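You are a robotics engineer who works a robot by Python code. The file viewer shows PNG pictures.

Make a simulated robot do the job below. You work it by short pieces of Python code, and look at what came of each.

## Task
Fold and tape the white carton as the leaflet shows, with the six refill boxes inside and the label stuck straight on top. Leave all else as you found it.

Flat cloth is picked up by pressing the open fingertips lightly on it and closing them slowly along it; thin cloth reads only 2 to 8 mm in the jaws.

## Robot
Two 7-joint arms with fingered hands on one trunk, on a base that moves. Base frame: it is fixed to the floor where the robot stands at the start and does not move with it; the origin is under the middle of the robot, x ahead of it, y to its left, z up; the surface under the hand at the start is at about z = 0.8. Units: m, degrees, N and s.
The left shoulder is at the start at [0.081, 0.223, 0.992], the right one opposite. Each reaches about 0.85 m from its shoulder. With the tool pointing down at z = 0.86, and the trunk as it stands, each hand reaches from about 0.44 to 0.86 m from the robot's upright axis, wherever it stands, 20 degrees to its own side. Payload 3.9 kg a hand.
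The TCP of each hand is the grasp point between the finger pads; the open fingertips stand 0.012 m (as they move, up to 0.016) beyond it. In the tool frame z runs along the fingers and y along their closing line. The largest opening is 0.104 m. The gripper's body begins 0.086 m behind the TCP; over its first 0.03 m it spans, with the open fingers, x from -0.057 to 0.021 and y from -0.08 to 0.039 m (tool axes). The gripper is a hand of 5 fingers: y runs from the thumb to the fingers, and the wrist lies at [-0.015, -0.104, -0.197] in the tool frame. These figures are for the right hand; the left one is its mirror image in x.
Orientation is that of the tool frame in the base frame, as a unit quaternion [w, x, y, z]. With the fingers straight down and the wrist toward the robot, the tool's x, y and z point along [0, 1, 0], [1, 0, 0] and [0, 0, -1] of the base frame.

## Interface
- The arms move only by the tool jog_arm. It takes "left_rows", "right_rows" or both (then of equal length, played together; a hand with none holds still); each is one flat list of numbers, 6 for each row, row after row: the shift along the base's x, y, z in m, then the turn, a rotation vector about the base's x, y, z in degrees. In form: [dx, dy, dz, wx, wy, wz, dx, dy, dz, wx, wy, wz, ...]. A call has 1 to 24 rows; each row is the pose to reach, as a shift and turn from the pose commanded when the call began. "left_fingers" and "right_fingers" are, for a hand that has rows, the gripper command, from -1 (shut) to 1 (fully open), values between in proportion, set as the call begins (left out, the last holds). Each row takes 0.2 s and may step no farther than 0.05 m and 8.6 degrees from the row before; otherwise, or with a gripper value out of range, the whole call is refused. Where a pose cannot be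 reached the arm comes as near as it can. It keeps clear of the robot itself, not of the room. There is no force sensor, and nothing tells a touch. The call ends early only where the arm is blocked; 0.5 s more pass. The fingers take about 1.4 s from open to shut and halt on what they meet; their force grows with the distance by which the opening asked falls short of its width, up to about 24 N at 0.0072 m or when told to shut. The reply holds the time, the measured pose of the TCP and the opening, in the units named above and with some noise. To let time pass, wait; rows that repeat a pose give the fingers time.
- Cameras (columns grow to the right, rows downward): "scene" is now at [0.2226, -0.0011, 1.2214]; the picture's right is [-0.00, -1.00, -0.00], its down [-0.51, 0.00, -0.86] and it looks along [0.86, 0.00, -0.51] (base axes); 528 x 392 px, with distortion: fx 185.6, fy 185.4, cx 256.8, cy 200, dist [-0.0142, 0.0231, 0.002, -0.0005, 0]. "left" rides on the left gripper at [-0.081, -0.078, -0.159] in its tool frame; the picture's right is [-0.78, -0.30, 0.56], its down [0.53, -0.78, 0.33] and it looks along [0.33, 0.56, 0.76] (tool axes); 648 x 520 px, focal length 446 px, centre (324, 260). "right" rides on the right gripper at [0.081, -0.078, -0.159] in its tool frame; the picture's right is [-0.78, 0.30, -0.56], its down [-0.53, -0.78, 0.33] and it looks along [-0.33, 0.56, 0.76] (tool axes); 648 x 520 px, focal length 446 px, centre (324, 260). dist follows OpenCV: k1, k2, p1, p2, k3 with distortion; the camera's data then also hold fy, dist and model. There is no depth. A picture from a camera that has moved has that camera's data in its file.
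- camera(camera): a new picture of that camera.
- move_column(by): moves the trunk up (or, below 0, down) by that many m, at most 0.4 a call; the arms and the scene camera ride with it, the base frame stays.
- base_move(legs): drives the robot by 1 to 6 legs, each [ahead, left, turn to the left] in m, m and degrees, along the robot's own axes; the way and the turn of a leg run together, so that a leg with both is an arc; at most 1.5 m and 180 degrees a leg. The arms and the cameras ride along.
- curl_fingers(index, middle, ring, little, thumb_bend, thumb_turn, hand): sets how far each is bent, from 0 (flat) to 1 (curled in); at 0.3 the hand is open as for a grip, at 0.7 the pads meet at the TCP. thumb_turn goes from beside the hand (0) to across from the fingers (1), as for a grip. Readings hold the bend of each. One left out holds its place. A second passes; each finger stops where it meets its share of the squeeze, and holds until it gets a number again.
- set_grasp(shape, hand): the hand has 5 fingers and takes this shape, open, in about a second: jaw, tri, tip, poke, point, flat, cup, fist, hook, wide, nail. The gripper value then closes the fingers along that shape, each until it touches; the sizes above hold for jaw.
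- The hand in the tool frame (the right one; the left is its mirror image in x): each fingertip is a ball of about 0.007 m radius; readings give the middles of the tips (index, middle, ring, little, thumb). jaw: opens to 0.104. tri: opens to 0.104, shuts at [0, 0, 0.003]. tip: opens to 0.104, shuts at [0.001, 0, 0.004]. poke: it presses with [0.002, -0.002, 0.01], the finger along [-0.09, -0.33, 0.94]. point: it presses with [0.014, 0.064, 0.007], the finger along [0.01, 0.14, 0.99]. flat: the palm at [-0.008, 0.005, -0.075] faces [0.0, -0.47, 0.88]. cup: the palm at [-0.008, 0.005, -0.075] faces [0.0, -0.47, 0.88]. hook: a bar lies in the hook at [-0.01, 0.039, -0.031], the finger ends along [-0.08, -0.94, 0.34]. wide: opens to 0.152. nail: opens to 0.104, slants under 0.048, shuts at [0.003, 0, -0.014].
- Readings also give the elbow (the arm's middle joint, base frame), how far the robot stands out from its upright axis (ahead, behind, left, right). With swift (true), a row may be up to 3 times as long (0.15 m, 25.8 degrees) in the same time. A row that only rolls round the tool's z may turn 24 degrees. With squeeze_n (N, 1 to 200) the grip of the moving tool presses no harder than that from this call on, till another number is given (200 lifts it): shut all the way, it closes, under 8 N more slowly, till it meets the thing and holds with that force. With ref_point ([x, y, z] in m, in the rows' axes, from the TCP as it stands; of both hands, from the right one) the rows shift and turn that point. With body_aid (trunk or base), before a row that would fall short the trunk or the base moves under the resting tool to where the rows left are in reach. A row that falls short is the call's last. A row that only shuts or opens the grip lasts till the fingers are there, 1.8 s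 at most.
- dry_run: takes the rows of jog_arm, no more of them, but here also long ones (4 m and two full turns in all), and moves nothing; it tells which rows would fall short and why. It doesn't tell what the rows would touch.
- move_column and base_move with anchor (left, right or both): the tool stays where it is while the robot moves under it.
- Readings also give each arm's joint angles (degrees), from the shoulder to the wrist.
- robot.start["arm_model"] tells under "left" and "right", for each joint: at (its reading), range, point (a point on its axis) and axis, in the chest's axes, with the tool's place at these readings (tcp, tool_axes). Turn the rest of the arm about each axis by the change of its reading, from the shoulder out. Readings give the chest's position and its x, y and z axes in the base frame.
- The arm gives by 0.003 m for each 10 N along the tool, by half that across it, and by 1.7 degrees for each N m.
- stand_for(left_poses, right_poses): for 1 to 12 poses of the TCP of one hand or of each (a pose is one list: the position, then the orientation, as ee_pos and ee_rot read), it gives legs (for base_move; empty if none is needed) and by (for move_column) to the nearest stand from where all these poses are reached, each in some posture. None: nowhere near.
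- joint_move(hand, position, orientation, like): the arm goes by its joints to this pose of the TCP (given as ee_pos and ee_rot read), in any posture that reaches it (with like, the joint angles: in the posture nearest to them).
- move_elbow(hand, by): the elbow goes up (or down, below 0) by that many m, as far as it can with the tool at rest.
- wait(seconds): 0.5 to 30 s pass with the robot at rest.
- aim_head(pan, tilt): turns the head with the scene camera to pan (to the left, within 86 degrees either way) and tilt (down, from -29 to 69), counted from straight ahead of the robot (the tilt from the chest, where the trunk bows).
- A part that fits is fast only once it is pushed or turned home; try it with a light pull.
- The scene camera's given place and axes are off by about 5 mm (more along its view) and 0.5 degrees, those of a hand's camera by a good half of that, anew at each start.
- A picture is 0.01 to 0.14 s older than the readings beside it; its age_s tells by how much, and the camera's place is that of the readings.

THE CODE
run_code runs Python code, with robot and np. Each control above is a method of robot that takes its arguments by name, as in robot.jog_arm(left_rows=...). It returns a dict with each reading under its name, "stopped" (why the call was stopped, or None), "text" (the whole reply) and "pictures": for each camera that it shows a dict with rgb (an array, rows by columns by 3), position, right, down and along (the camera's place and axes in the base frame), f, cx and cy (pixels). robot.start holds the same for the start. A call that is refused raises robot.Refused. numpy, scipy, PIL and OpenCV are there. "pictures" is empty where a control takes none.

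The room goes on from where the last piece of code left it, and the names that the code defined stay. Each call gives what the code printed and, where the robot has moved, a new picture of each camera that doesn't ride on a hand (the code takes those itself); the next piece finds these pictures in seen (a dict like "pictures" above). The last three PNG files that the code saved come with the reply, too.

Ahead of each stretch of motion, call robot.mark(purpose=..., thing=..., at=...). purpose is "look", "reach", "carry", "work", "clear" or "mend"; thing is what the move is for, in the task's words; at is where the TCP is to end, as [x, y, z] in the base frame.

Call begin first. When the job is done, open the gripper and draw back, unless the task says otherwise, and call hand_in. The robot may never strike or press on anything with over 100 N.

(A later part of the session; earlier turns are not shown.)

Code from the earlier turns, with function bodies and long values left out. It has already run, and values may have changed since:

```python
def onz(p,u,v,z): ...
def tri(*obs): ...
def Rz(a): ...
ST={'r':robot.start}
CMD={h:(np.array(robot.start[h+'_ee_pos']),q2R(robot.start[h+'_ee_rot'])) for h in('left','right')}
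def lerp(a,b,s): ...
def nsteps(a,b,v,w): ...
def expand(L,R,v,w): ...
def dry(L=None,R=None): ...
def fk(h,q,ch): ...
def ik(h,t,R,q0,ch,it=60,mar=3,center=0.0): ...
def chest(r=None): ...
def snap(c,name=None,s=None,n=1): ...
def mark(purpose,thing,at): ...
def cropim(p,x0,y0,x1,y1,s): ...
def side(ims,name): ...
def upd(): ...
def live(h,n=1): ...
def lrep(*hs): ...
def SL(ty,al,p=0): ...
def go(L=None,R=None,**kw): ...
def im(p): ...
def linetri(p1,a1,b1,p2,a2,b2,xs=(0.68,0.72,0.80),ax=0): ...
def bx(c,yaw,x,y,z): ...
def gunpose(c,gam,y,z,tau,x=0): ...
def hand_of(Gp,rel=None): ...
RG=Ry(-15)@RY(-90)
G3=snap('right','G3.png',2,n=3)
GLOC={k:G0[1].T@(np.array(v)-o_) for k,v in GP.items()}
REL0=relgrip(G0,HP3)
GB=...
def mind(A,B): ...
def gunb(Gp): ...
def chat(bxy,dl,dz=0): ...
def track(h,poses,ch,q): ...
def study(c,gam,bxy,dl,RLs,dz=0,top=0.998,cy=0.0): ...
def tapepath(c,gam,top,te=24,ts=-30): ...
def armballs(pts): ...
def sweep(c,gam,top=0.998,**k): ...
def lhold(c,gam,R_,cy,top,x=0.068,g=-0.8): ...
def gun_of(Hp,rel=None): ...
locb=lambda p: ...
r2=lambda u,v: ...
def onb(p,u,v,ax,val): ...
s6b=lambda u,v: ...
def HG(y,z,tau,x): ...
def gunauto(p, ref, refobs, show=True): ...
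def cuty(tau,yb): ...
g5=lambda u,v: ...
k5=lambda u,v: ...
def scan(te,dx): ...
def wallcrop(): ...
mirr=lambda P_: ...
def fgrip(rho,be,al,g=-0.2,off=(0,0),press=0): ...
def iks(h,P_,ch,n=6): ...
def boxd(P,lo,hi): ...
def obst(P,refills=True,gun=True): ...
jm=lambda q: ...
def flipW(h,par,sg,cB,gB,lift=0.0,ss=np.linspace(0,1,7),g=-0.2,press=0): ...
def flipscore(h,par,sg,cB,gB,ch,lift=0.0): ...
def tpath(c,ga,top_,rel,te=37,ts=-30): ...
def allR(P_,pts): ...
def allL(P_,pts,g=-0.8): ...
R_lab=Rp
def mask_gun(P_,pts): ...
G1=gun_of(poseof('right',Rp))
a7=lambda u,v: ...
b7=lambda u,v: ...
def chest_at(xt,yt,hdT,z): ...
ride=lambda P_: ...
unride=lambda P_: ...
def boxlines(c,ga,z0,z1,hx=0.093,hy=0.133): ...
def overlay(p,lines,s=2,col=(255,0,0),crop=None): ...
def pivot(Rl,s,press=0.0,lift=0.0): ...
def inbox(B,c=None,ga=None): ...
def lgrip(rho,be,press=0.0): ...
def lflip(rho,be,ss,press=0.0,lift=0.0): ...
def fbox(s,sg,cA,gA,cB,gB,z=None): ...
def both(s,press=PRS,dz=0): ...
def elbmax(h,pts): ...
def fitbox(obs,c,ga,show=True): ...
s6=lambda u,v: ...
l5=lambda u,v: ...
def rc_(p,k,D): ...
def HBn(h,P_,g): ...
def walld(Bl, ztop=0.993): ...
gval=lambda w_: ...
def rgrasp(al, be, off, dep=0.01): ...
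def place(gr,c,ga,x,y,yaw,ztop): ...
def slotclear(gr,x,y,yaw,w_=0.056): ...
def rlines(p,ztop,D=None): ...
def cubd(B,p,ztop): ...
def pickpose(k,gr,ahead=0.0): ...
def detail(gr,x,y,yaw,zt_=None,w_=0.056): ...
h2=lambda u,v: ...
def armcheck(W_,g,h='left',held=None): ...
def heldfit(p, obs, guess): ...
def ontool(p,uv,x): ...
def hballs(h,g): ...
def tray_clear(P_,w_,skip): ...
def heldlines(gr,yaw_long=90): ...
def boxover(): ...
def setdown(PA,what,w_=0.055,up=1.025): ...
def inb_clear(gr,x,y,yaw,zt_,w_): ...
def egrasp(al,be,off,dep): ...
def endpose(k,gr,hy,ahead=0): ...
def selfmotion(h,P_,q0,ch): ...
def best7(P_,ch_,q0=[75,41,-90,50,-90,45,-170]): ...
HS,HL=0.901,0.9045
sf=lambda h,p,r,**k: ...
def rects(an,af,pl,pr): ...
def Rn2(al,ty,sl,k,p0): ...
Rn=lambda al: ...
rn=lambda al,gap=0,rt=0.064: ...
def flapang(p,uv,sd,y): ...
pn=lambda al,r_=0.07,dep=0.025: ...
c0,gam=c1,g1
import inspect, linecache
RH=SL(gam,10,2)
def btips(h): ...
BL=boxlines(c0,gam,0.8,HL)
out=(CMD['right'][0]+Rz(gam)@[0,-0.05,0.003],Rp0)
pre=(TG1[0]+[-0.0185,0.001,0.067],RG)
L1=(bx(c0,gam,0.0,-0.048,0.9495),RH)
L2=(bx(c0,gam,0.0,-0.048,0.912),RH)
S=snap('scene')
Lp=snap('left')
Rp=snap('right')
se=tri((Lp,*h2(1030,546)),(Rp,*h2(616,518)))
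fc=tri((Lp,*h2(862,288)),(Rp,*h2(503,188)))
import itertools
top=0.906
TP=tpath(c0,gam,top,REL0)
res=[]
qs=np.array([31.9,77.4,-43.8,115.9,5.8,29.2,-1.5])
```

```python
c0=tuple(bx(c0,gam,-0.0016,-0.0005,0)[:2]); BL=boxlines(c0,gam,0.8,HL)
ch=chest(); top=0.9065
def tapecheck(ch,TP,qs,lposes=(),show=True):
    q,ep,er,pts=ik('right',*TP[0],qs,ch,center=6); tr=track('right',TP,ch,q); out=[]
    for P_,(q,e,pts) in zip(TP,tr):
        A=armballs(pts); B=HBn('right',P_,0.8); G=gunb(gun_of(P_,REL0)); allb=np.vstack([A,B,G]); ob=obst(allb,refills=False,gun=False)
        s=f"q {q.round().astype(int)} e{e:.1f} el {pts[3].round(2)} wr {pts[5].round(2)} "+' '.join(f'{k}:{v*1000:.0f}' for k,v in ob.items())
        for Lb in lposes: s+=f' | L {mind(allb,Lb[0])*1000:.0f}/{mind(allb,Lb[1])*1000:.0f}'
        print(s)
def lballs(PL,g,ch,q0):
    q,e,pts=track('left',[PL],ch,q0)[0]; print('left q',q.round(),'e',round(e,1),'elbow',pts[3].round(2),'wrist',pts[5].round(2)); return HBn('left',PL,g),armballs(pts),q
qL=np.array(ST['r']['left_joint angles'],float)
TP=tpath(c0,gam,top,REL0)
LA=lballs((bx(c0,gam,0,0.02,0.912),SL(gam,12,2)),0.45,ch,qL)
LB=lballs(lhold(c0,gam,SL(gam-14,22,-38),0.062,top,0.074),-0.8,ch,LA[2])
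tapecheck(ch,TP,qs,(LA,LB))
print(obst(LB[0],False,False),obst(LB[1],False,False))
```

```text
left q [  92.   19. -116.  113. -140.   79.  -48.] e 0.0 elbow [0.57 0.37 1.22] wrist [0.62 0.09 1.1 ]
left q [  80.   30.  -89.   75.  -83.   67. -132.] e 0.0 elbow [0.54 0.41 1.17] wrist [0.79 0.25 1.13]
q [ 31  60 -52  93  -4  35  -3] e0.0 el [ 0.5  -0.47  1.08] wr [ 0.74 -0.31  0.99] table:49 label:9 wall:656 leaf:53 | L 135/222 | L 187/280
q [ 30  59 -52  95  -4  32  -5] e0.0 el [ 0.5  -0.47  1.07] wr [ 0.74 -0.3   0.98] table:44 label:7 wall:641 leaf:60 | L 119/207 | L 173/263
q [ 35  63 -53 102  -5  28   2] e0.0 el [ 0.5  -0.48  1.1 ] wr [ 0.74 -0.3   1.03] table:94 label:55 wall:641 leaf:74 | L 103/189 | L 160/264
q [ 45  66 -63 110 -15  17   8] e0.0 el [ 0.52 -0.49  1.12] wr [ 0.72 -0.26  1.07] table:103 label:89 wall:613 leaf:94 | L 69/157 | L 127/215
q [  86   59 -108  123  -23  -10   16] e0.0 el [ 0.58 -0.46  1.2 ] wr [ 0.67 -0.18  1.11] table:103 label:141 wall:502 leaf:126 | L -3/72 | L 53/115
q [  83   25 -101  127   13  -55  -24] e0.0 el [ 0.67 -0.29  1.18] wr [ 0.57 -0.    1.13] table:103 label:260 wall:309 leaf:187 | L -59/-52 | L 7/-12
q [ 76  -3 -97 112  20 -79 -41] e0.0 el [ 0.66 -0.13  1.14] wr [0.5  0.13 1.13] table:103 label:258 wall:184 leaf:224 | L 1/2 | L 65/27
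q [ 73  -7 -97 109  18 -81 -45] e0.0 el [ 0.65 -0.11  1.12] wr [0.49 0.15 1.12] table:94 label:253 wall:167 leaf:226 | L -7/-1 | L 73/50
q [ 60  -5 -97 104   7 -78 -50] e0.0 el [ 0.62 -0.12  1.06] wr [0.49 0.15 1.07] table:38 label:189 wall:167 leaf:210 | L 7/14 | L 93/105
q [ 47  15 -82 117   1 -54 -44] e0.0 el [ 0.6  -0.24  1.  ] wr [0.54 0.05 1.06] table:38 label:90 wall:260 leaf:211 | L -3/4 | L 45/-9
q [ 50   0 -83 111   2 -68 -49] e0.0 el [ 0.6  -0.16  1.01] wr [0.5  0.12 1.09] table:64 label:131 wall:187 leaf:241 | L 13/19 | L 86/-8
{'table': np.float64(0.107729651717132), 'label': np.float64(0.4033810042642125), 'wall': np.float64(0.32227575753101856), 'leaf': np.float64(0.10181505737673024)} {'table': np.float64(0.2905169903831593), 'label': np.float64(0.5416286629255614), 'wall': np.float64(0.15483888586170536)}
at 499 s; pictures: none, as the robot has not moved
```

```python
print(GB.round(3))
for ts in (-30,-25,-20,-15):
    Gp=gunpose(c0,gam,-0.142,top-0.05,ts); G=gunb(Gp); B=HBn('right',hand_of(Gp,REL0),0.8)
    dl=[boxd(G[i:i+1],(0.595,-0.415,0.8),(0.785,-0.265,0.862)) for i in range(len(G))]; i=int(np.argmin(dl))
    lg=np.array([locb(g[:3]) for g in G]); lb=np.array([locb(g[:3]) for g in B])
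    print(ts,'label',round(dl[i]*1000),i,G[i].round(3),'gun-box',[round(boxd(np.c_[lg,G[:,3]][j:j+1],(-0.092,-0.1325,0.8),(0.092,0.1325,top))*1000) for j in range(len(G))],'hand-box',round(boxd(np.c_[lb,B[:,3]],(-0.092,-0.1325,0.8),(0.092,0.1325,top))*1000))
def rsweep(ch,TP,i0=4):
    q,ep,er,pts=ik('right',*TP[0],qs,ch,center=6); W_=[]
    for i in range(1,len(TP)):
        for s in (0.25,0.5,0.75,1): W_.append((i,lerp(TP[i-1],TP[i],s)))
    tr=track('right',[w for _,w in W_],ch,q); H_=[];A_=[]
    for (i,P_),(q,e,pts) in zip(W_,tr):
        if i>i0: H_+=[HBn('right',P_,0.8),gunb(gun_of(P_,REL0))]; A_.append(armballs(pts))
    return np.vstack(H_),np.vstack(A_)
for st in ((0.306,-0.003,10),(0.306,0.05,0),(0.306,0.1,-8)):
    ch_=chest_at(*st,1.223); H_,A_=rsweep(ch_,TP); out=[]
    for dty,sl,p,cy in itertools.product((-35,-25,-14,0),(10,22,35),(-30,-40,-50),(0.06,0.09)):
        PL=lhold(c0,gam,SL(gam+dty,sl,p),cy,top,0.074); Bh=HBn('left',PL,-0.8)
        for q0 in ([80,30,-89,75,-83,67,-132.],[115,20,-125,75,-55,55,-130.]):
            q,ep,er,pts=ik('left',*PL,np.array(q0),ch_,mar=5)
            if ep*1000+er<1:
                La=armballs(pts); out.append((round(1000*min(mind(H_,Bh),mind(A_,Bh),mind(H_,La),mind(A_,La))),dty,sl,p,cy,round(mind(H_,Bh)*1000),q.round().astype(int).tolist(),pts[3].round(2).tolist(),round(obst(Bh,False,False)['leaf']*1000)))
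    out.sort(reverse=True); print(st)
    for o in out[:6]: print('  ',o)
```

```text
[[-0.159  0.055 -0.003  0.018]
 [-0.182  0.069 -0.003  0.018]
 [-0.205  0.082 -0.003  0.018]
 [-0.228  0.096 -0.003  0.018]
 [-0.251  0.11  -0.003  0.018]
 [-0.274  0.124 -0.003  0.018]
 [-0.09   0.     0.     0.034]
 [-0.099  0.021  0.     0.034]
 [-0.12   0.03   0.     0.034]
 [-0.141  0.021  0.     0.034]
 [-0.15   0.     0.     0.034]
 [-0.141 -0.021  0.     0.034]
 [-0.12  -0.03   0.     0.034]
 [-0.099 -0.021  0.     0.034]
 [ 0.     0.    -0.02   0.012]
 [ 0.     0.     0.     0.012]
 [ 0.     0.     0.02   0.012]
 [-0.05   0.    -0.02   0.015]]
-30 label 152 12 [ 0.861 -0.117  0.945  0.034] gun-box [105, 130, 156, 182, 208, 235, 27, 27, 47, 69, 82, 82, 69, 47, -3, -3, -3, 20] hand-box 58
-25 label 159 12 [ 0.857 -0.11   0.953  0.034] gun-box [103, 128, 154, 181, 207, 233, 23, 24, 45, 66, 79, 78, 65, 43, -3, -3, -3, 16] hand-box 57
-20 label 167 12 [ 0.853 -0.103  0.959  0.034] gun-box [101, 127, 153, 180, 206, 232, 19, 21, 42, 64, 75, 74, 61, 39, -3, -3, -3, 12] hand-box 56
-15 label 175 12 [ 0.848 -0.095  0.965  0.034] gun-box [100, 126, 152, 178, 203, 229, 15, 19, 41, 61, 72, 71, 57, 34, -3, -3, -3, 7] hand-box 54
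(0.306, -0.003, 10)
   (16, 0, 22, -50, 0.09, 16, [97, 27, -123, 70, -46, 56, -140], [0.55, 0.4, 1.25], 103)
   (14, -25, 10, -40, 0.09, 14, [102, 21, -127, 72, -56, 60, -149], [0.57, 0.37, 1.27], 111)
   (13, 0, 10, -40, 0.09, 13, [106, 23, -133, 79, -56, 51, -123], [0.56, 0.38, 1.29], 113)
   (12, 0, 10, -50, 0.09, 17, [100, 19, -128, 65, -47, 64, -133], [0.57, 0.36, 1.26], 97)
   (12, -14, 10, -40, 0.09, 12, [104, 22, -130, 75, -56, 56, -138], [0.56, 0.38, 1.28], 110)
   (12, -35, 10, -40, 0.09, 15, [101, 20, -125, 69, -57, 63, -159], [0.57, 0.37, 1.26], 105)
(0.306, 0.05, 0)
   (18, 0, 22, -50, 0.06, 18, [101, 32, -126, 80, -48, 48, -127], [0.6, 0.43, 1.26], 89)
   (18, 0, 10, -50, 0.06, 18, [103, 23, -130, 73, -48, 57, -122], [0.62, 0.39, 1.27], 83)
   (17, 0, 10, -50, 0.09, 17, [104, 28, -131, 78, -50, 56, -122], [0.61, 0.41, 1.28], 97)
   (16, 0, 22, -50, 0.09, 16, [102, 36, -128, 84, -49, 48, -128], [0.59, 0.45, 1.26], 103)
   (16, -14, 10, -50, 0.06, 16, [101, 20, -128, 68, -48, 63, -135], [0.63, 0.37, 1.26], 84)
   (15, -14, 22, -50, 0.06, 15, [98, 29, -123, 73, -46, 57, -142], [0.62, 0.41, 1.25], 88)
(0.306, 0.1, -8)
   (18, 0, 22, -50, 0.06, 18, [104, 36, -131, 88, -51, 42, -118], [0.64, 0.46, 1.27], 89)
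   (18, 0, 10, -50, 0.06, 18, [106, 28, -133, 81, -50, 52, -113], [0.66, 0.42, 1.28], 83)
   (17, 0, 10, -50, 0.09, 17, [108, 32, -135, 86, -51, 51, -113], [0.65, 0.44, 1.29], 97)
   (16, 0, 22, -50, 0.09, 16, [106, 41, -133, 93, -53, 41, -118], [0.63, 0.49, 1.28], 103)
   (16, 0, 22, -50, 0.09, 16, [77, 49, -89, 93, -81, 63, -107], [0.61, 0.52, 1.17], 103)
   (16, -14, 10, -50, 0.06, 16, [103, 25, -130, 76, -49, 58, -127], [0.66, 0.4, 1.27], 84)
at 499 s; pictures: none, as the robot has not moved
```

```python
nm=hballs('right',0.8)[1]
for ts in (-30,-25,-20):
  for y_ in (-0.16,-0.142):
    Gp=gunpose(c0,gam,y_,top-0.05,ts); B=HBn('right',hand_of(Gp,REL0),0.8)
    dl=[boxd(B[i:i+1],(0.595,-0.415,0.8),(0.785,-0.265,0.862)) for i in range(len(B))]; i=int(np.argmin(dl))
    print(ts,y_,'label',round(dl[i]*1000),nm[i],B[i].round(3))
LBX=[(np.array(a),np.array(b)) for z in (0.8,0.862) for a,b in (((0.595,-0.415,z),(0.785,-0.415,z)),((0.785,-0.415,z),(0.785,-0.265,z)),((0.785,-0.265,z),(0.595,-0.265,z)),((0.595,-0.265,z),(0.595,-0.415,z)))]
S=snap('scene',n=3)
side([overlay(S,LBX,10,crop=(345,235,425,320))],'S.png')
side([overlay(R_lab,LBX,2)],'r.png')
```

```text
-30 -0.16 label 4 cam2 [ 0.717 -0.268  0.89   0.024]
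-30 -0.142 label 7 cam2 [ 0.708 -0.252  0.89   0.024]
-25 -0.16 label 16 cam2 [ 0.715 -0.265  0.902  0.024]
-25 -0.142 label 19 cam2 [ 0.707 -0.249  0.902  0.024]
-20 -0.16 label 26 cam2 [ 0.713 -0.261  0.912  0.024]
-20 -0.142 label 30 cam2 [ 0.705 -0.245  0.912  0.024]
at 499 s; pictures: S.png, r.png
```

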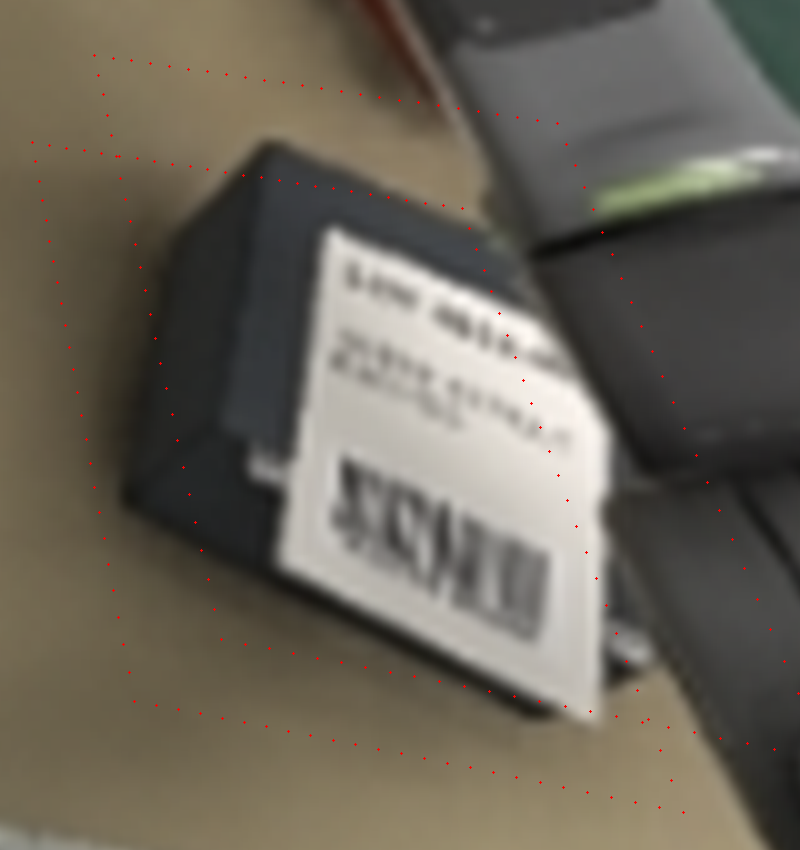

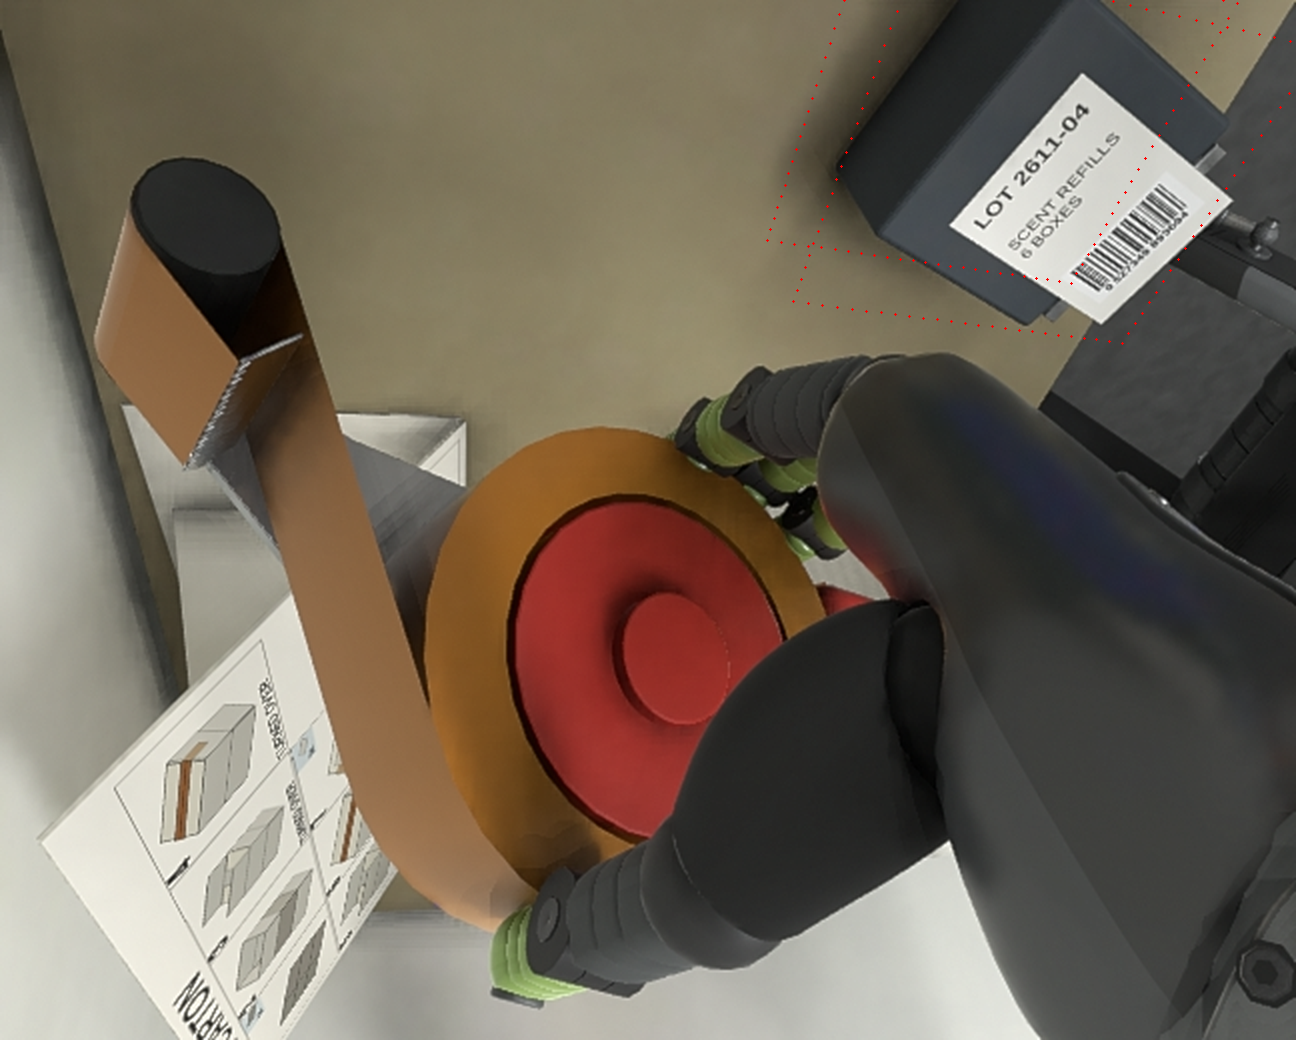

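```python
s10=lambda u,v:(345+u/10-0.45,235+v/10-0.45)
for n_,a,b in (('lab TL',(330,229),(950,223)),('lab BL',(281,565),(1101,324)),('lab BR',(594,722),(1232,202)),('top FL',(272,148),(880,232)),('top NL',(222,425),(1027,323)),('bot FL',(175,238),(838,168))):
    r_=tri((S,*s10(*a)),(R_lab,*h2(*b))); print(n_,r_[0].round(4),r_[1])
print('floor FL by hand cam',onz(R_lab,*h2(838,168),0.8).round(4))
for z in (0.85,0.86,0.87):
    q=[onz(R_lab,*h2(*b),z) for b in ((950,223),(1083,74),(1232,202),(1101,324))]
    print(z,[np.round(p[:2],4).tolist() for p in q],[round(np.linalg.norm(q[i]-q[(i+1)%4]),4) for i in range(4)],'FL',onz(R_lab,*h2(880,232),z).round(4))
```

```text
lab TL [ 0.7265 -0.3214  0.8711] [0.0025, 0.0025]
lab BL [ 0.6177 -0.2802  0.869 ] [0.0032, 0.0032]
lab BR [ 0.5912 -0.3511  0.8694] [0.003, 0.003]
top FL [ 0.756  -0.3116  0.8682] [0.0032, 0.0032]
top NL [ 0.6572 -0.2743  0.8668] [0.0032, 0.0032]
bot FL [ 0.7573 -0.3096  0.7974] [0.0021, 0.0021]
floor FL by hand cam [ 0.7598 -0.309   0.8   ]
0.85 [[0.7157, -0.3106], [0.6868, -0.3847], [0.5752, -0.3425], [0.6033, -0.2679]] [np.float64(0.0796), np.float64(0.1193), np.float64(0.0798), np.float64(0.1203)] FL [ 0.7489 -0.301   0.85  ]
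0.86 [[0.7217, -0.3149], [0.6935, -0.3871], [0.5848, -0.3459], [0.6121, -0.2732]] [np.float64(0.0775), np.float64(0.1162), np.float64(0.0777), np.float64(0.1172)] FL [ 0.754  -0.3055  0.86  ]
0.87 [[0.7276, -0.3191], [0.7001, -0.3894], [0.5943, -0.3494], [0.6209, -0.2786]] [np.float64(0.0755), np.float64(0.1131), np.float64(0.0756), np.float64(0.1141)] FL [ 0.759 -0.31   0.87 ]
at 499 s; pictures: none, as the robot has not moved
```

```python
RH=SL(gam,12,2.4)
WL=[(bx(c0,gam,0.0,-0.048,0.974),CMD['left'][1]),(bx(c0,gam,0.0,0.022,0.976),RH),(bx(c0,gam,0.0,0.022,0.94),RH),(bx(c0,gam,0.0,0.022,0.9115),RH)]
o_=CMD['right']
WR=[(np.array([0.845,-0.15,0.962]),lerp(o_,pre,0.28)[1]),(np.array([0.915,-0.265,0.96]),lerp(o_,pre,0.68)[1]),(np.array([0.955,-0.32,0.93]),lerp(o_,pre,0.93)[1]),pre]
GBhome=gunb(G1)
P_=expand(WL,WR,[0.016,0.025,0.02,0.009],7.5); print(len(P_['left']))
for a_,b_ in zip(P_['left'],P_['right']):
    B=HBn('right',b_,1.0); print({k:round(v*1000) for k,v in obst(B,False,True).items()},round(mind(B,HBn('left',a_,0.45))*1000))
r=dry(L=WL,R=WR)
```

```text
21
{'table': 69, 'label': 108, 'wall': 674, 'gun': 166, 'leaf': 71} 80
{'table': 75, 'label': 105, 'wall': 690, 'gun': 162, 'leaf': 66} 91
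{'table': 80, 'label': 99, 'wall': 706, 'gun': 158, 'leaf': 60} 102
{'table': 85, 'label': 95, 'wall': 722, 'gun': 147, 'leaf': 56} 114
{'table': 90, 'label': 93, 'wall': 733, 'gun': 136, 'leaf': 63} 126
{'table': 93, 'label': 89, 'wall': 740, 'gun': 126, 'leaf': 65} 139
{'table': 97, 'label': 89, 'wall': 748, 'gun': 118, 'leaf': 153} 151
{'table': 100, 'label': 89, 'wall': 760, 'gun': 108, 'leaf': 140} 175
{'table': 103, 'label': 92, 'wall': 772, 'gun': 98} 200
{'table': 107, 'label': 100, 'wall': 785, 'gun': 89} 228
{'table': 111, 'label': 109, 'wall': 798, 'gun': 77} 243
{'table': 116, 'label': 118, 'wall': 813, 'gun': 69} 253
{'table': 121, 'label': 127, 'wall': 827, 'gun': 65} 263
{'table': 118, 'label': 130, 'wall': 838, 'gun': 59} 258
{'table': 115, 'label': 133, 'wall': 833, 'gun': 56} 254
{'table': 113, 'label': 136, 'wall': 823, 'gun': 53} 252
{'table': 111, 'label': 139, 'wall': 814, 'gun': 52} 252
{'table': 106, 'label': 138, 'wall': 812, 'gun': 49} 252
{'table': 101, 'label': 137, 'wall': 809, 'gun': 45} 253
{'table': 96, 'label': 136, 'wall': 807, 'gun': 41} 254
{'table': 91, 'label': 135, 'wall': 805, 'gun': 38} 255
every row is in reach
left fingertips at the last pose, as now bent (base frame): [[0.781, -0.119, 0.911], [0.774, -0.103, 0.907], [0.775, -0.086, 0.907], [0.772, -0.068, 0.919], [0.691, -0.133, 0.907]]
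right fingertips at the last pose, as now bent (base frame): [[0.825, -0.623, 0.902], [0.809, -0.618, 0.898], [0.794, -0.614, 0.898], [0.776, -0.61, 0.905], [0.829, -0.592, 0.902]]
at 499 s; pictures: scene
```

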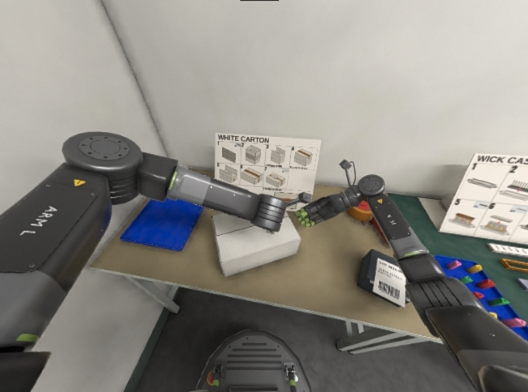

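```python
WL[0]=(bx(c0,gam,0.0,-0.048,0.969),CMD['left'][1]); WL[1]=(bx(c0,gam,0.0,0.022,0.971),RH)
mark('reach','tape gun',pre[0])
go(L=WL,R=WR,rf=0.85,v=[0.016,0.025,0.02,0.009])
lrep(); btips('left')
S=snap('scene'); Lp=snap('left'); Rp=snap('right',n=2)
side([overlay(Lp,BL,2)],'l.png')
GL_=[(G1[0]+G1[1]@GLOC[a],G1[0]+G1[1]@GLOC[b]) for a,b in (('roller','btip'),('btip','bbot'),('btip','broot'),('roller','knob'))]
side([overlay(Rp,GL_,2,col=(0,255,255))],'r.png')
side([overlay(S,BL,6,crop=(170,140,350,290))],'S.png')
```

```text
t 504.7
 left: pos [0.74   0.1017 0.9194] err [1.3 1.1 7.9]mm 0.2deg w=0.0769 q=[93.7, 20.0, -116.1, 115.0, -139.5, 79.0, -47.2]
 right: pos [ 0.9655 -0.3357  0.9032] err [-0.3  0.6 -1.9]mm 0.4deg w=0.1403 q=[64.9, 39.5, -66.4, 63.9, -149.4, 95.3, -55.2]
 live left [0.7401 0.1017 0.9187] err [1.4 1.1 7.2] 0.47 bend [0.41, 0.4, 0.4, 0.4, 0.4, 0.99] 
   tips [[0.7821, 0.119, 0.9187], [0.7759, 0.133, 0.914], [0.7011, 0.0774, 0.9143]]
 live right [ 0.9682 -0.3338  0.9042] err [ 2.4  2.5 -0.9] 0.37 bend [0.19, 0.2, 0.17, 0.08, 0.0, 1.0] 
   tips [[0.9722, -0.4112, 0.9153], [0.9557, -0.4112, 0.9092], [0.9654, -0.256, 0.9128]]
left [[0.0468, 0.0168, 0.9187], [0.0483, 0.0321, 0.914], [0.0482, 0.0494, 0.9143], [0.0498, 0.0676, 0.9261], [-0.0442, 0.0202, 0.9143]]
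at 505 s; pictures: scene, l.png, r.png, S.png
```

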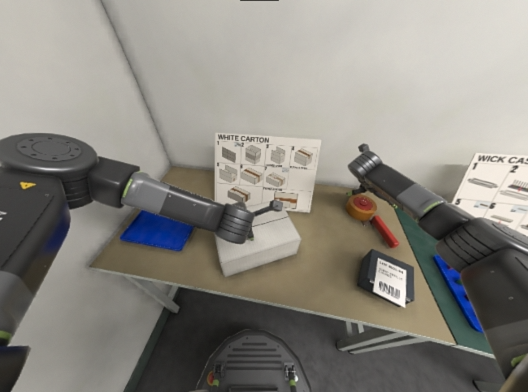

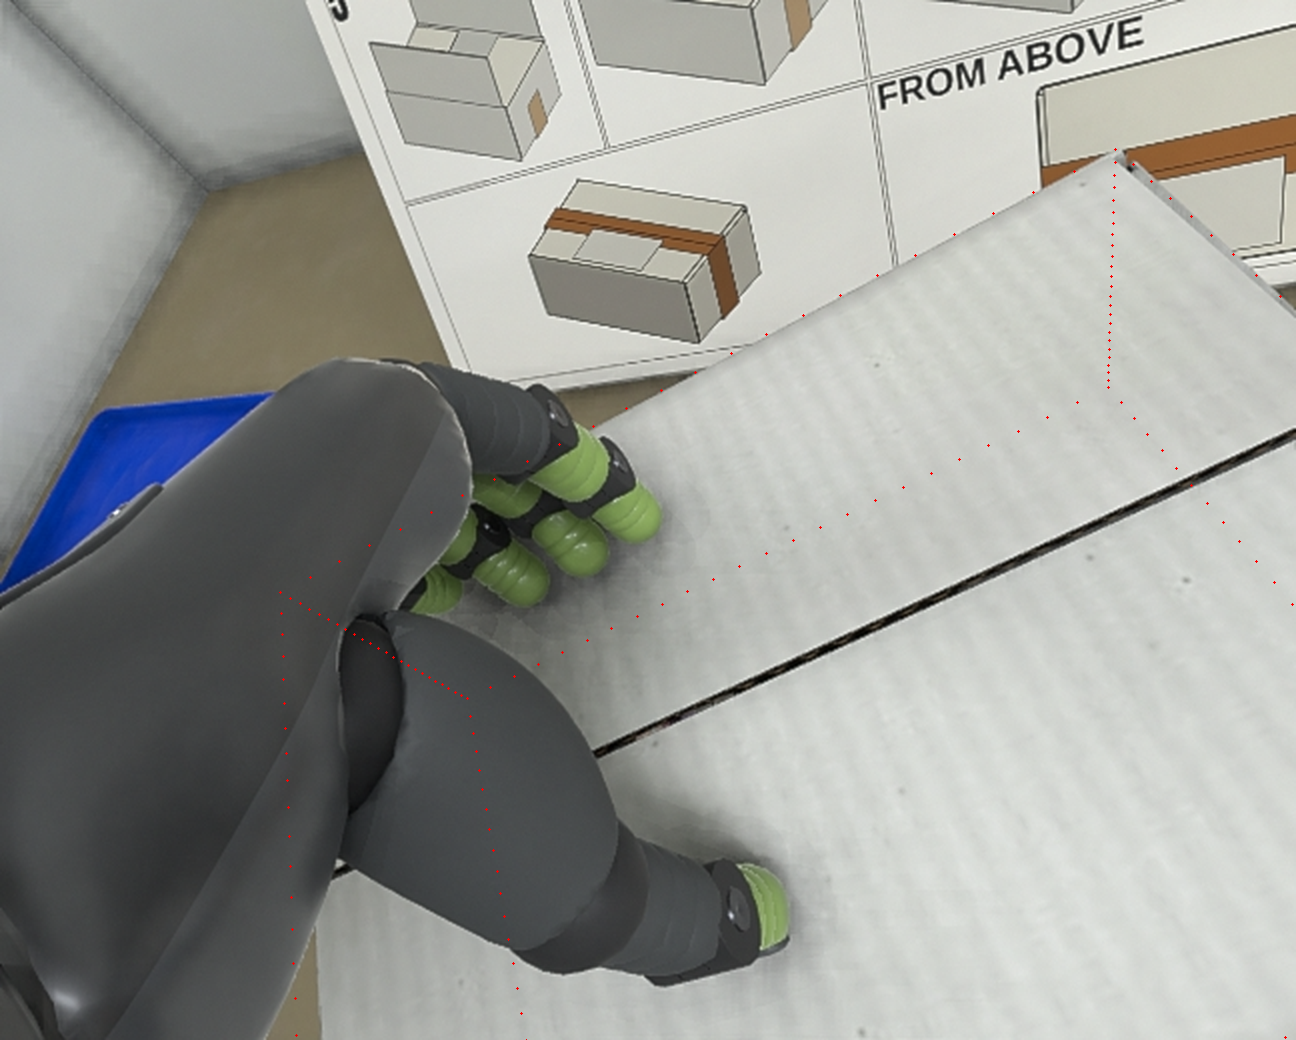

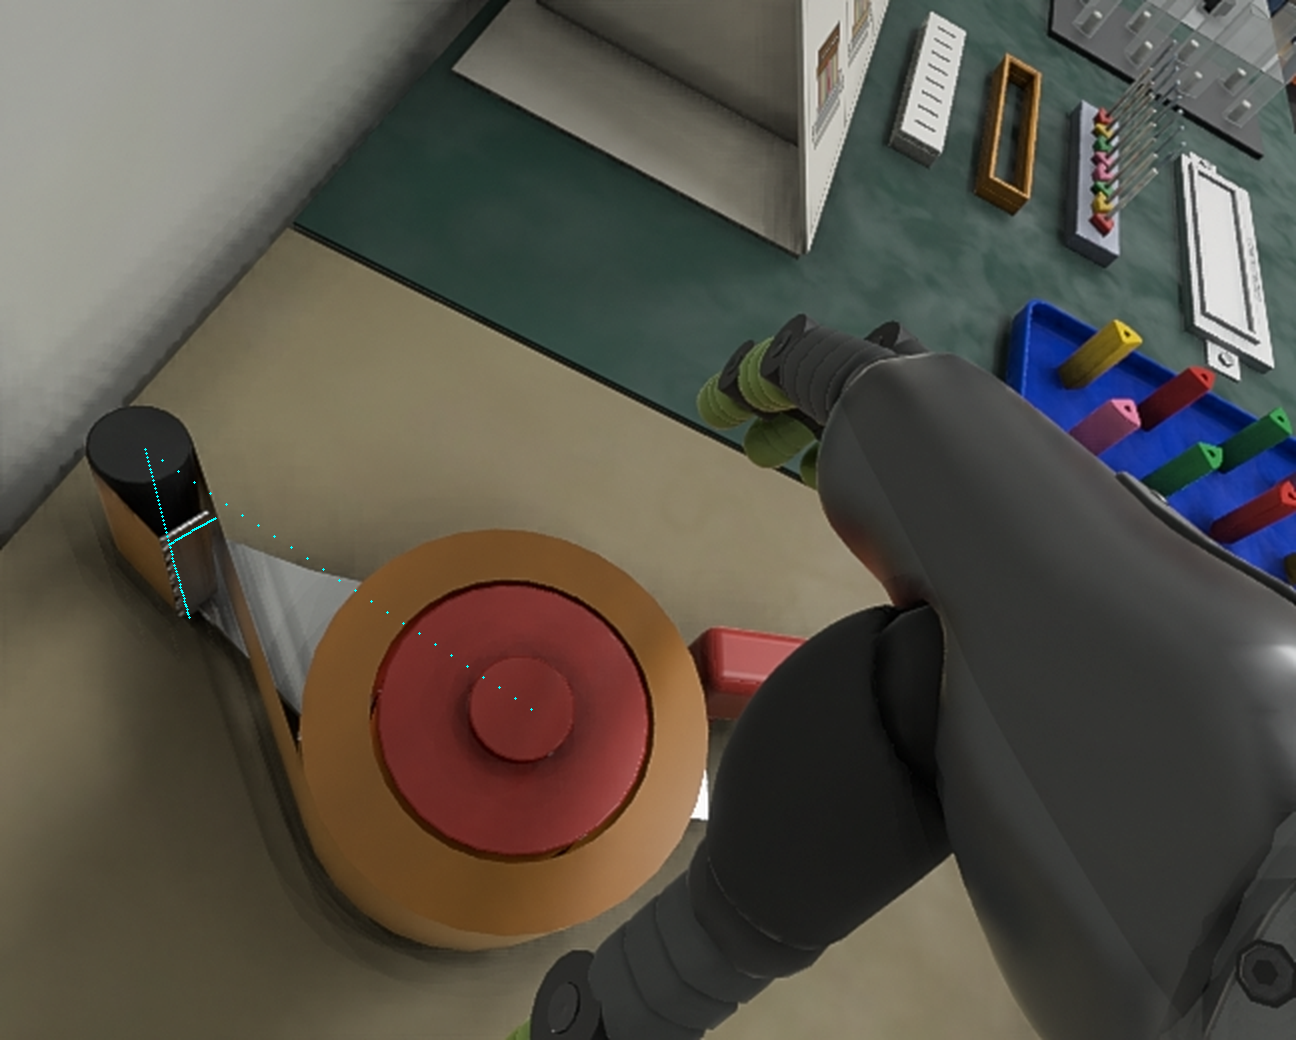

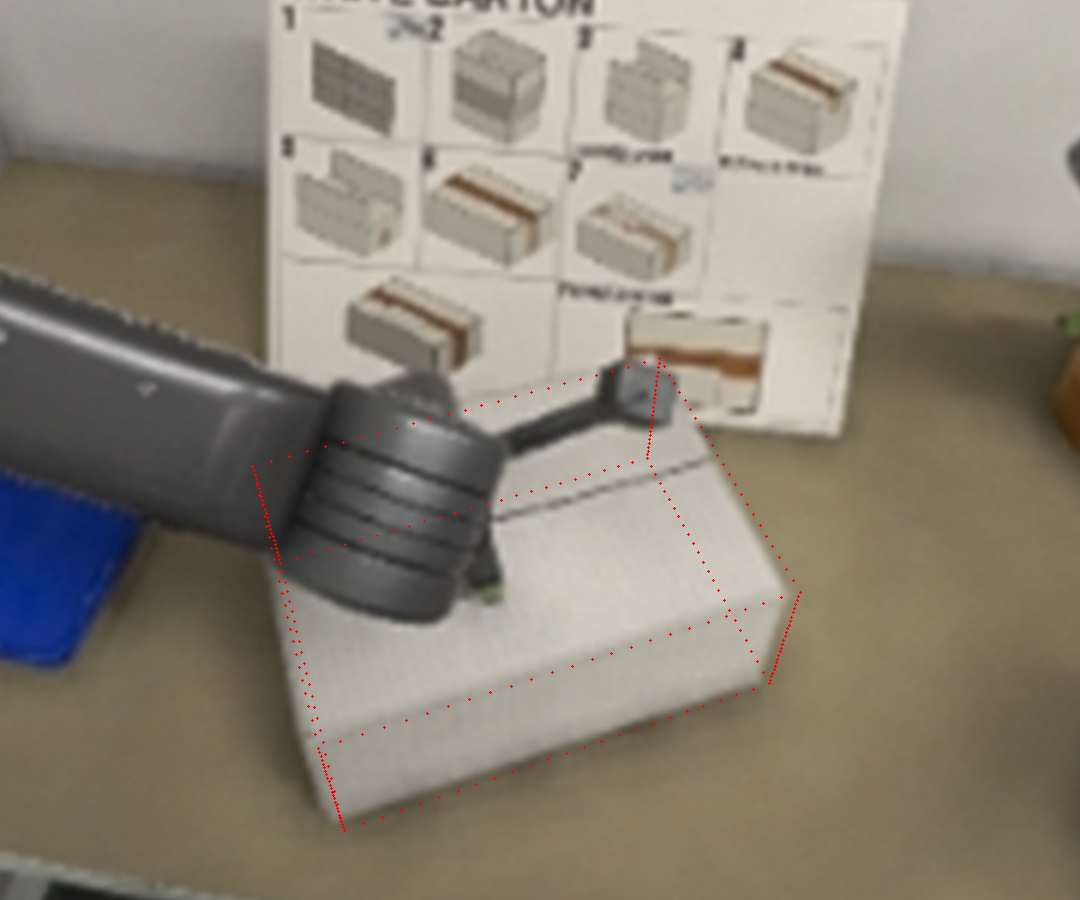

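```python
print(GLOC)
zr=(G1[0]+G1[1]@GLOC['roller'])[2]; zk=(G1[0]+G1[1]@GLOC['knob'])[2]
pr=onz(Rp,*h2(141,445),zr); pk=onz(Rp,*h2(521,709),zk)
print(pr-(G1[0]+G1[1]@GLOC['roller']),pk-(G1[0]+G1[1]@GLOC['knob']))
off=live('right',3)[0]-CMD['right'][0]; print('off',off.round(4))
dG=(pk-(G1[0]+G1[1]@GLOC['knob'])); dG[2]=0
G2h=(G1[0]+dG,G1[1]); TG2=hand_of(G2h,REL0)[0]-np.r_[off[:2],0]*0.7; print(TG2)
ch=chest(); qR=np.array(ST['r']['right_joint angles'],float)
lift=(TG2+[-0.015,0,0.04],Rz(5)@RG)
qa2=track('right',[(TG2,RG),lift],ch,qR)[-1][0]
St=hand_of(gunpose(c0,gam,-0.16,top+0.005,-30),REL0); qb2=ik('right',*St,qs,ch,center=6)[0]; print(qa2.round(),qb2.round(),St[0].round(3))
ss=(0.08,0.2,0.35,0.5,0.65,0.8,0.92)
pp=[(0.955,-0.335,0.935),(0.935,-0.325,0.98),(0.91,-0.305,1.01),(0.89,-0.275,1.025),(0.875,-0.235,1.03),(0.862,-0.19,1.03),(0.852,-0.15,1.025)]
WC=[(np.array(p_),fk('right',qa2+(qb2-qa2)*s,ch)[1]) for s,p_ in zip(ss,pp)]+[St]
def pathobst(W_,cur,q,rel,others=None):
    for i,P_ in enumerate(W_):
        k=nsteps(cur,P_,0.03,7); ob={}; e_=0
        for j in range(k):
            p=lerp(cur,P_,(j+1)/k); q,ep,er,pts=ik('right',*p,q,ch,center=6); e_=max(e_,ep*1000+er)
            allb=np.vstack([armballs(pts),HBn('right',p,0.8),gunb(gun_of(p,rel))]); o=obst(allb,False,False)
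            o['back']=1.135-(allb[:,0]+allb[:,3]).max(); o['wall']=(allb[:,1]-allb[:,3]).min()
            lb=np.c_[(allb[:,:3]-[*c0,0])@Rz(gam),allb[:,3]]; o['box']=boxd(lb,(-0.092,-0.1325,0.8),(0.092,0.1325,top))
            if others is not None: o['left']=mind(allb,others)
            for k_,v in o.items(): ob[k_]=min(ob.get(k_,9),v)
        print(i,k,q.round().astype(int),f'e{e_:.0f}',{k_:round(v*1000) for k_,v in ob.items()}); cur=P_
    return q
LEFTB=np.vstack([HBn('left',live('left'),0.45),armballs(fk('left',np.array(ST['r']['left_joint angles'],float),ch)[2])])
_=pathobst(WC,lift,qa2,REL0,LEFTB)
```

```text
{'roller': array([0.   , 0.   , 0.026]), 'btip': array([-0.0219, -0.0163,  0.0246]), 'bbot': array([-0.0223, -0.0158, -0.0255]), 'knob': array([-0.1203, -0.    ,  0.0276]), 'broot': array([-0.0251, -0.0041,  0.0246])}
[ 0.0016 -0.0006  0.    ] [0.0024 0.0011 0.    ]
off [ 0.0024  0.0025 -0.0009]
[ 0.985  -0.3379  0.8381]
[  81.   41. -104.   62. -127.   79.  -47.] [ 35.  65. -52. 100.  -5.  31.   3.] [ 0.848 -0.116  1.013]
0 3 [  87   48 -100   67 -113   81  -51] e0 {'table': 50, 'label': 12, 'wall': -458, 'back': 41, 'box': 249, 'left': 267}
1 4 [ 90  54 -93  65 -94  84 -53] e0 {'table': 92, 'label': 31, 'wall': -483, 'back': 58, 'box': 258, 'left': 307}
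2 5 [ 88  59 -88  63 -72  87 -46] e0 {'table': 117, 'label': 67, 'wall': -505, 'back': 86, 'box': 208, 'left': 280}
3 5 [ 81  64 -82  67 -53  83 -33] e0 {'table': 120, 'label': 114, 'wall': -525, 'back': 124, 'box': 177, 'left': 182}
4 4 [ 70  69 -75  76 -36  71 -18] e0 {'table': 109, 'label': 125, 'wall': -541, 'back': 165, 'box': 174, 'left': 118}
5 4 [ 57  71 -69  87 -20  55  -7] e0 {'table': 100, 'label': 105, 'wall': -551, 'back': 201, 'box': 136, 'left': 113, 'leaf': 85}
6 3 [ 47  70 -64  96  -6  40  -3] e0 {'table': 99, 'label': 76, 'wall': -551, 'leaf': 54, 'back': 215, 'box': 67, 'left': 134}
7 2 [ 41  66 -60 100   3  31  -3] e0 {'table': 99, 'label': 59, 'wall': -546, 'leaf': 66, 'back': 227, 'box': 16, 'left': 123}
at 505 s; pictures: none, as the robot has not moved
```

```python
mark('reach','tape gun',TG2)
go(R=[(TG2+[-0.004,0,0.025],RG),(TG2,RG)],rf=0.75,v=[0.02,0.012],quiet=True)
r=go(R=[None,None,None],rf=-1)
lrep('right'); print(r['right_fingertips'])
Rp=snap('right',n=3)
side([im(Rp),im(G3)],'H.png')
side([cropim(Rp,40,70,170,265,5),cropim(Rp,280,270,400,390,5)],'O.png')
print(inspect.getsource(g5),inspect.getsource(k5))
```

```text
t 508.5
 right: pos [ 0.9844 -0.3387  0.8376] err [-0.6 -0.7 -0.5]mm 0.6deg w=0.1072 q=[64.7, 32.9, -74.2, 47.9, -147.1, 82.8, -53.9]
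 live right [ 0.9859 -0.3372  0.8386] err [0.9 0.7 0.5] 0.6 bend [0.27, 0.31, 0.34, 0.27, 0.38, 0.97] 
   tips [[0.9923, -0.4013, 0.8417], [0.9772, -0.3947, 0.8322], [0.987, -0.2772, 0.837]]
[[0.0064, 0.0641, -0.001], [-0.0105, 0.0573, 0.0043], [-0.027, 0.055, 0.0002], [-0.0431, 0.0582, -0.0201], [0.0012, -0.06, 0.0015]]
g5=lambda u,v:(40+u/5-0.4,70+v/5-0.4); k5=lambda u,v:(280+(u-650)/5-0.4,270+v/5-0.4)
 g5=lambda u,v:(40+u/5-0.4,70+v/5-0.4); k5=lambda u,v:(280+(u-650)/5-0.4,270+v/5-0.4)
at 509 s; pictures: scene, H.png, O.png
```

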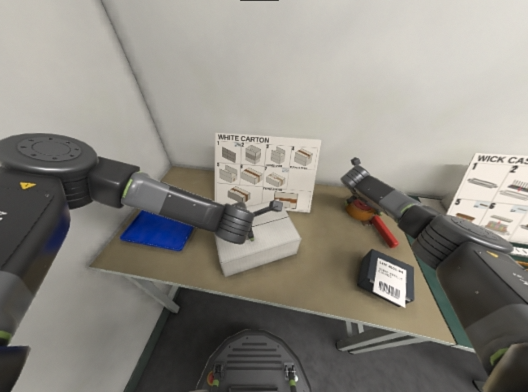

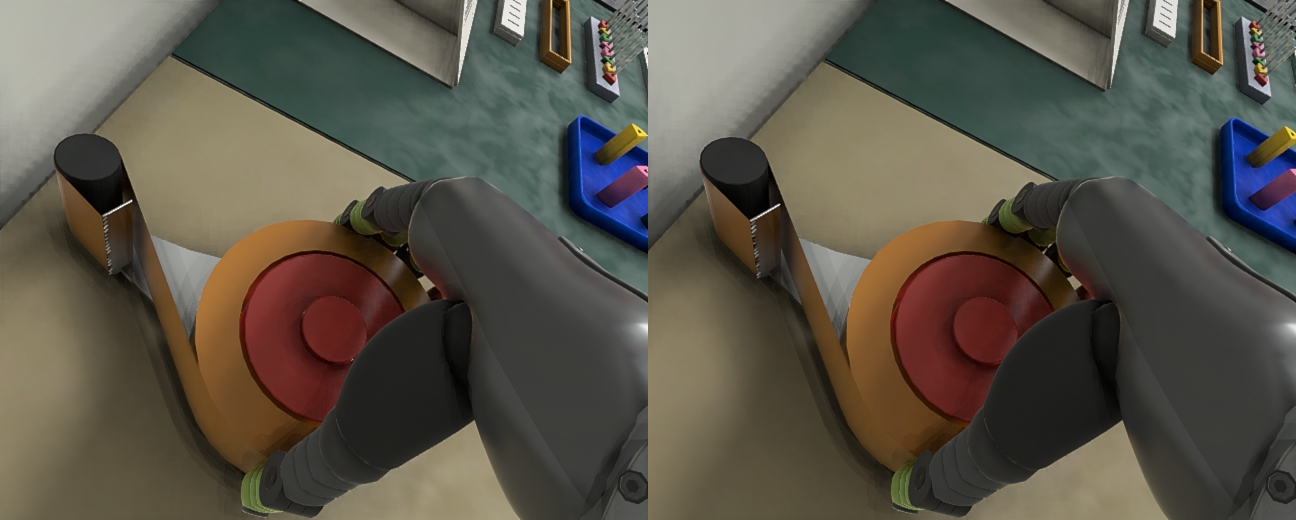

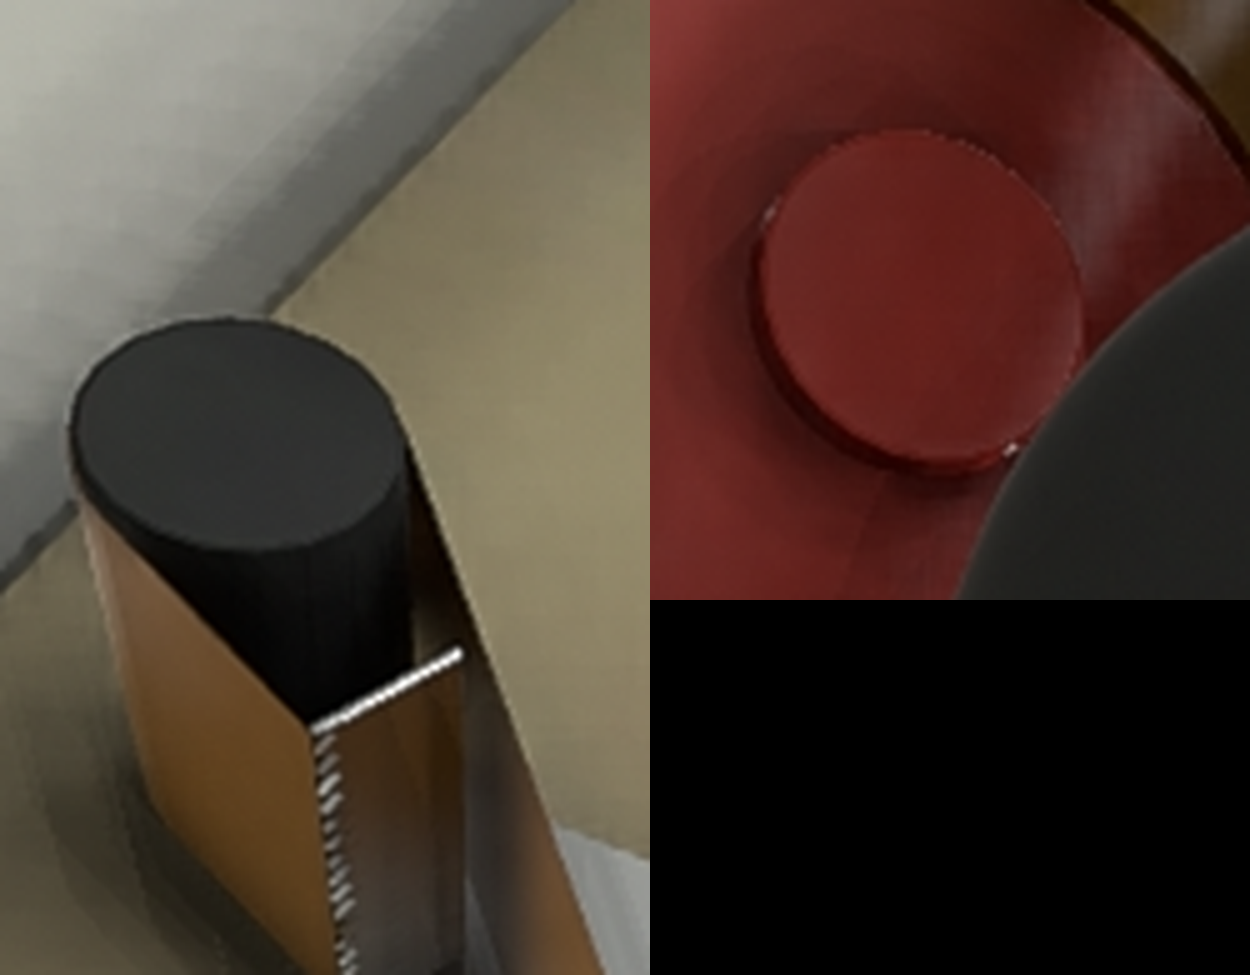

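```python
REL=REL0
WC[0]=(np.array([0.962,-0.337,0.945]),WC[0][1]); WC[1]=(np.array([0.942,-0.328,0.99]),WC[1][1])
W1=[(TG2+[-0.002,0,0.012],RG),lift]+WC[:4]
r=dry(R=W1)
if 'every row' in r['text']:
    mark('carry','tape gun',St[0])
    go(R=W1,v=[0.012,0.016,0.028,0.028,0.028,0.028],w=7)
    Rp=snap('right'); side([im(Rp)],'H.png')
    r=dry(R=WC[4:])
```

```text
every row is in reach
right fingertips at the last pose, as now bent (base frame): [[0.732, -0.519, 0.972], [0.732, -0.506, 0.985], [0.723, -0.497, 0.997], [0.7, -0.498, 1.009], [0.807, -0.536, 1.07]]
t 513.2
 right: pos [ 0.89   -0.2765  1.0263] err [-0.  -1.5  1.3]mm 0.2deg w=0.0993 q=[54.4, 55.9, -33.1, 67.7, -77.5, 98.4, -24.8]
every row is in reach
right fingertips at the last pose, as now bent (base frame): [[0.762, -0.302, 1.027], [0.771, -0.309, 1.041], [0.774, -0.319, 1.055], [0.759, -0.324, 1.076], [0.789, -0.414, 0.992]]
at 513 s; pictures: scene, H.png
```

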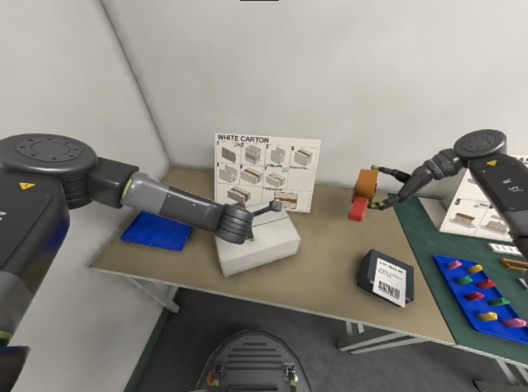

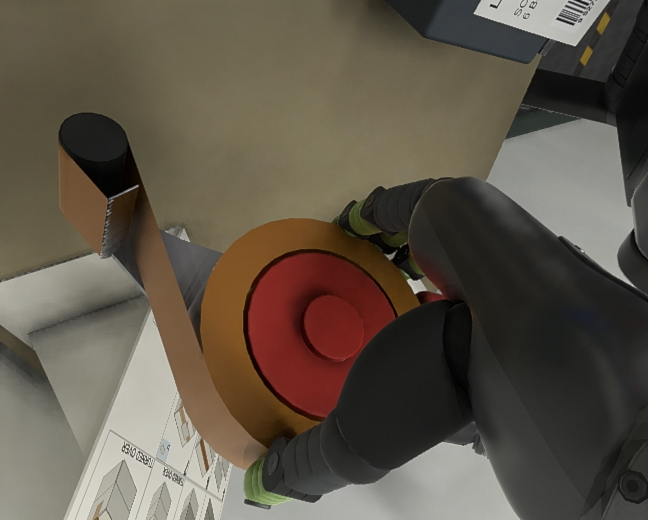

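```python
go(R=WC[4:],v=0.028,w=7)
lrep()
S=snap('scene'); Lp=snap('left'); Rp=snap('right',n=2)
side([overlay(Lp,BL,1),overlay(Rp,BL,1)],'H.png')
side([cropim(Rp,40,70,170,265,5),cropim(Rp,280,270,400,390,5)],'O.png')
side([overlay(S,BL,4,crop=(170,120,430,320))],'S.png')
```

```text
t 516.5
 right: pos [ 0.8479 -0.1159  1.0134] err [ 0.1 -0.4  0.2]mm 0.2deg w=0.099 q=[16.2, 51.3, -20.6, 100.2, -42.8, 38.5, 32.0]
 live left [0.7384 0.1004 0.918 ] err [-0.3 -0.2  6.5] 0.31 bend [0.41, 0.41, 0.4, 0.4, 0.41, 0.99] 
   tips [[0.7804, 0.1177, 0.9181], [0.7726, 0.1316, 0.9141], [0.6995, 0.077, 0.9133]]
 live right [ 0.8482 -0.1161  1.0111] err [ 0.5 -0.5 -2. ] 0.29 bend [0.29, 0.31, 0.35, 0.3, 0.37, 0.97] 
   tips [[0.8166, -0.064, 1.0252], [0.8291, -0.0674, 1.0392], [0.8766, -0.1636, 0.9905]]
at 516 s; pictures: scene, H.png, O.png, S.png
```

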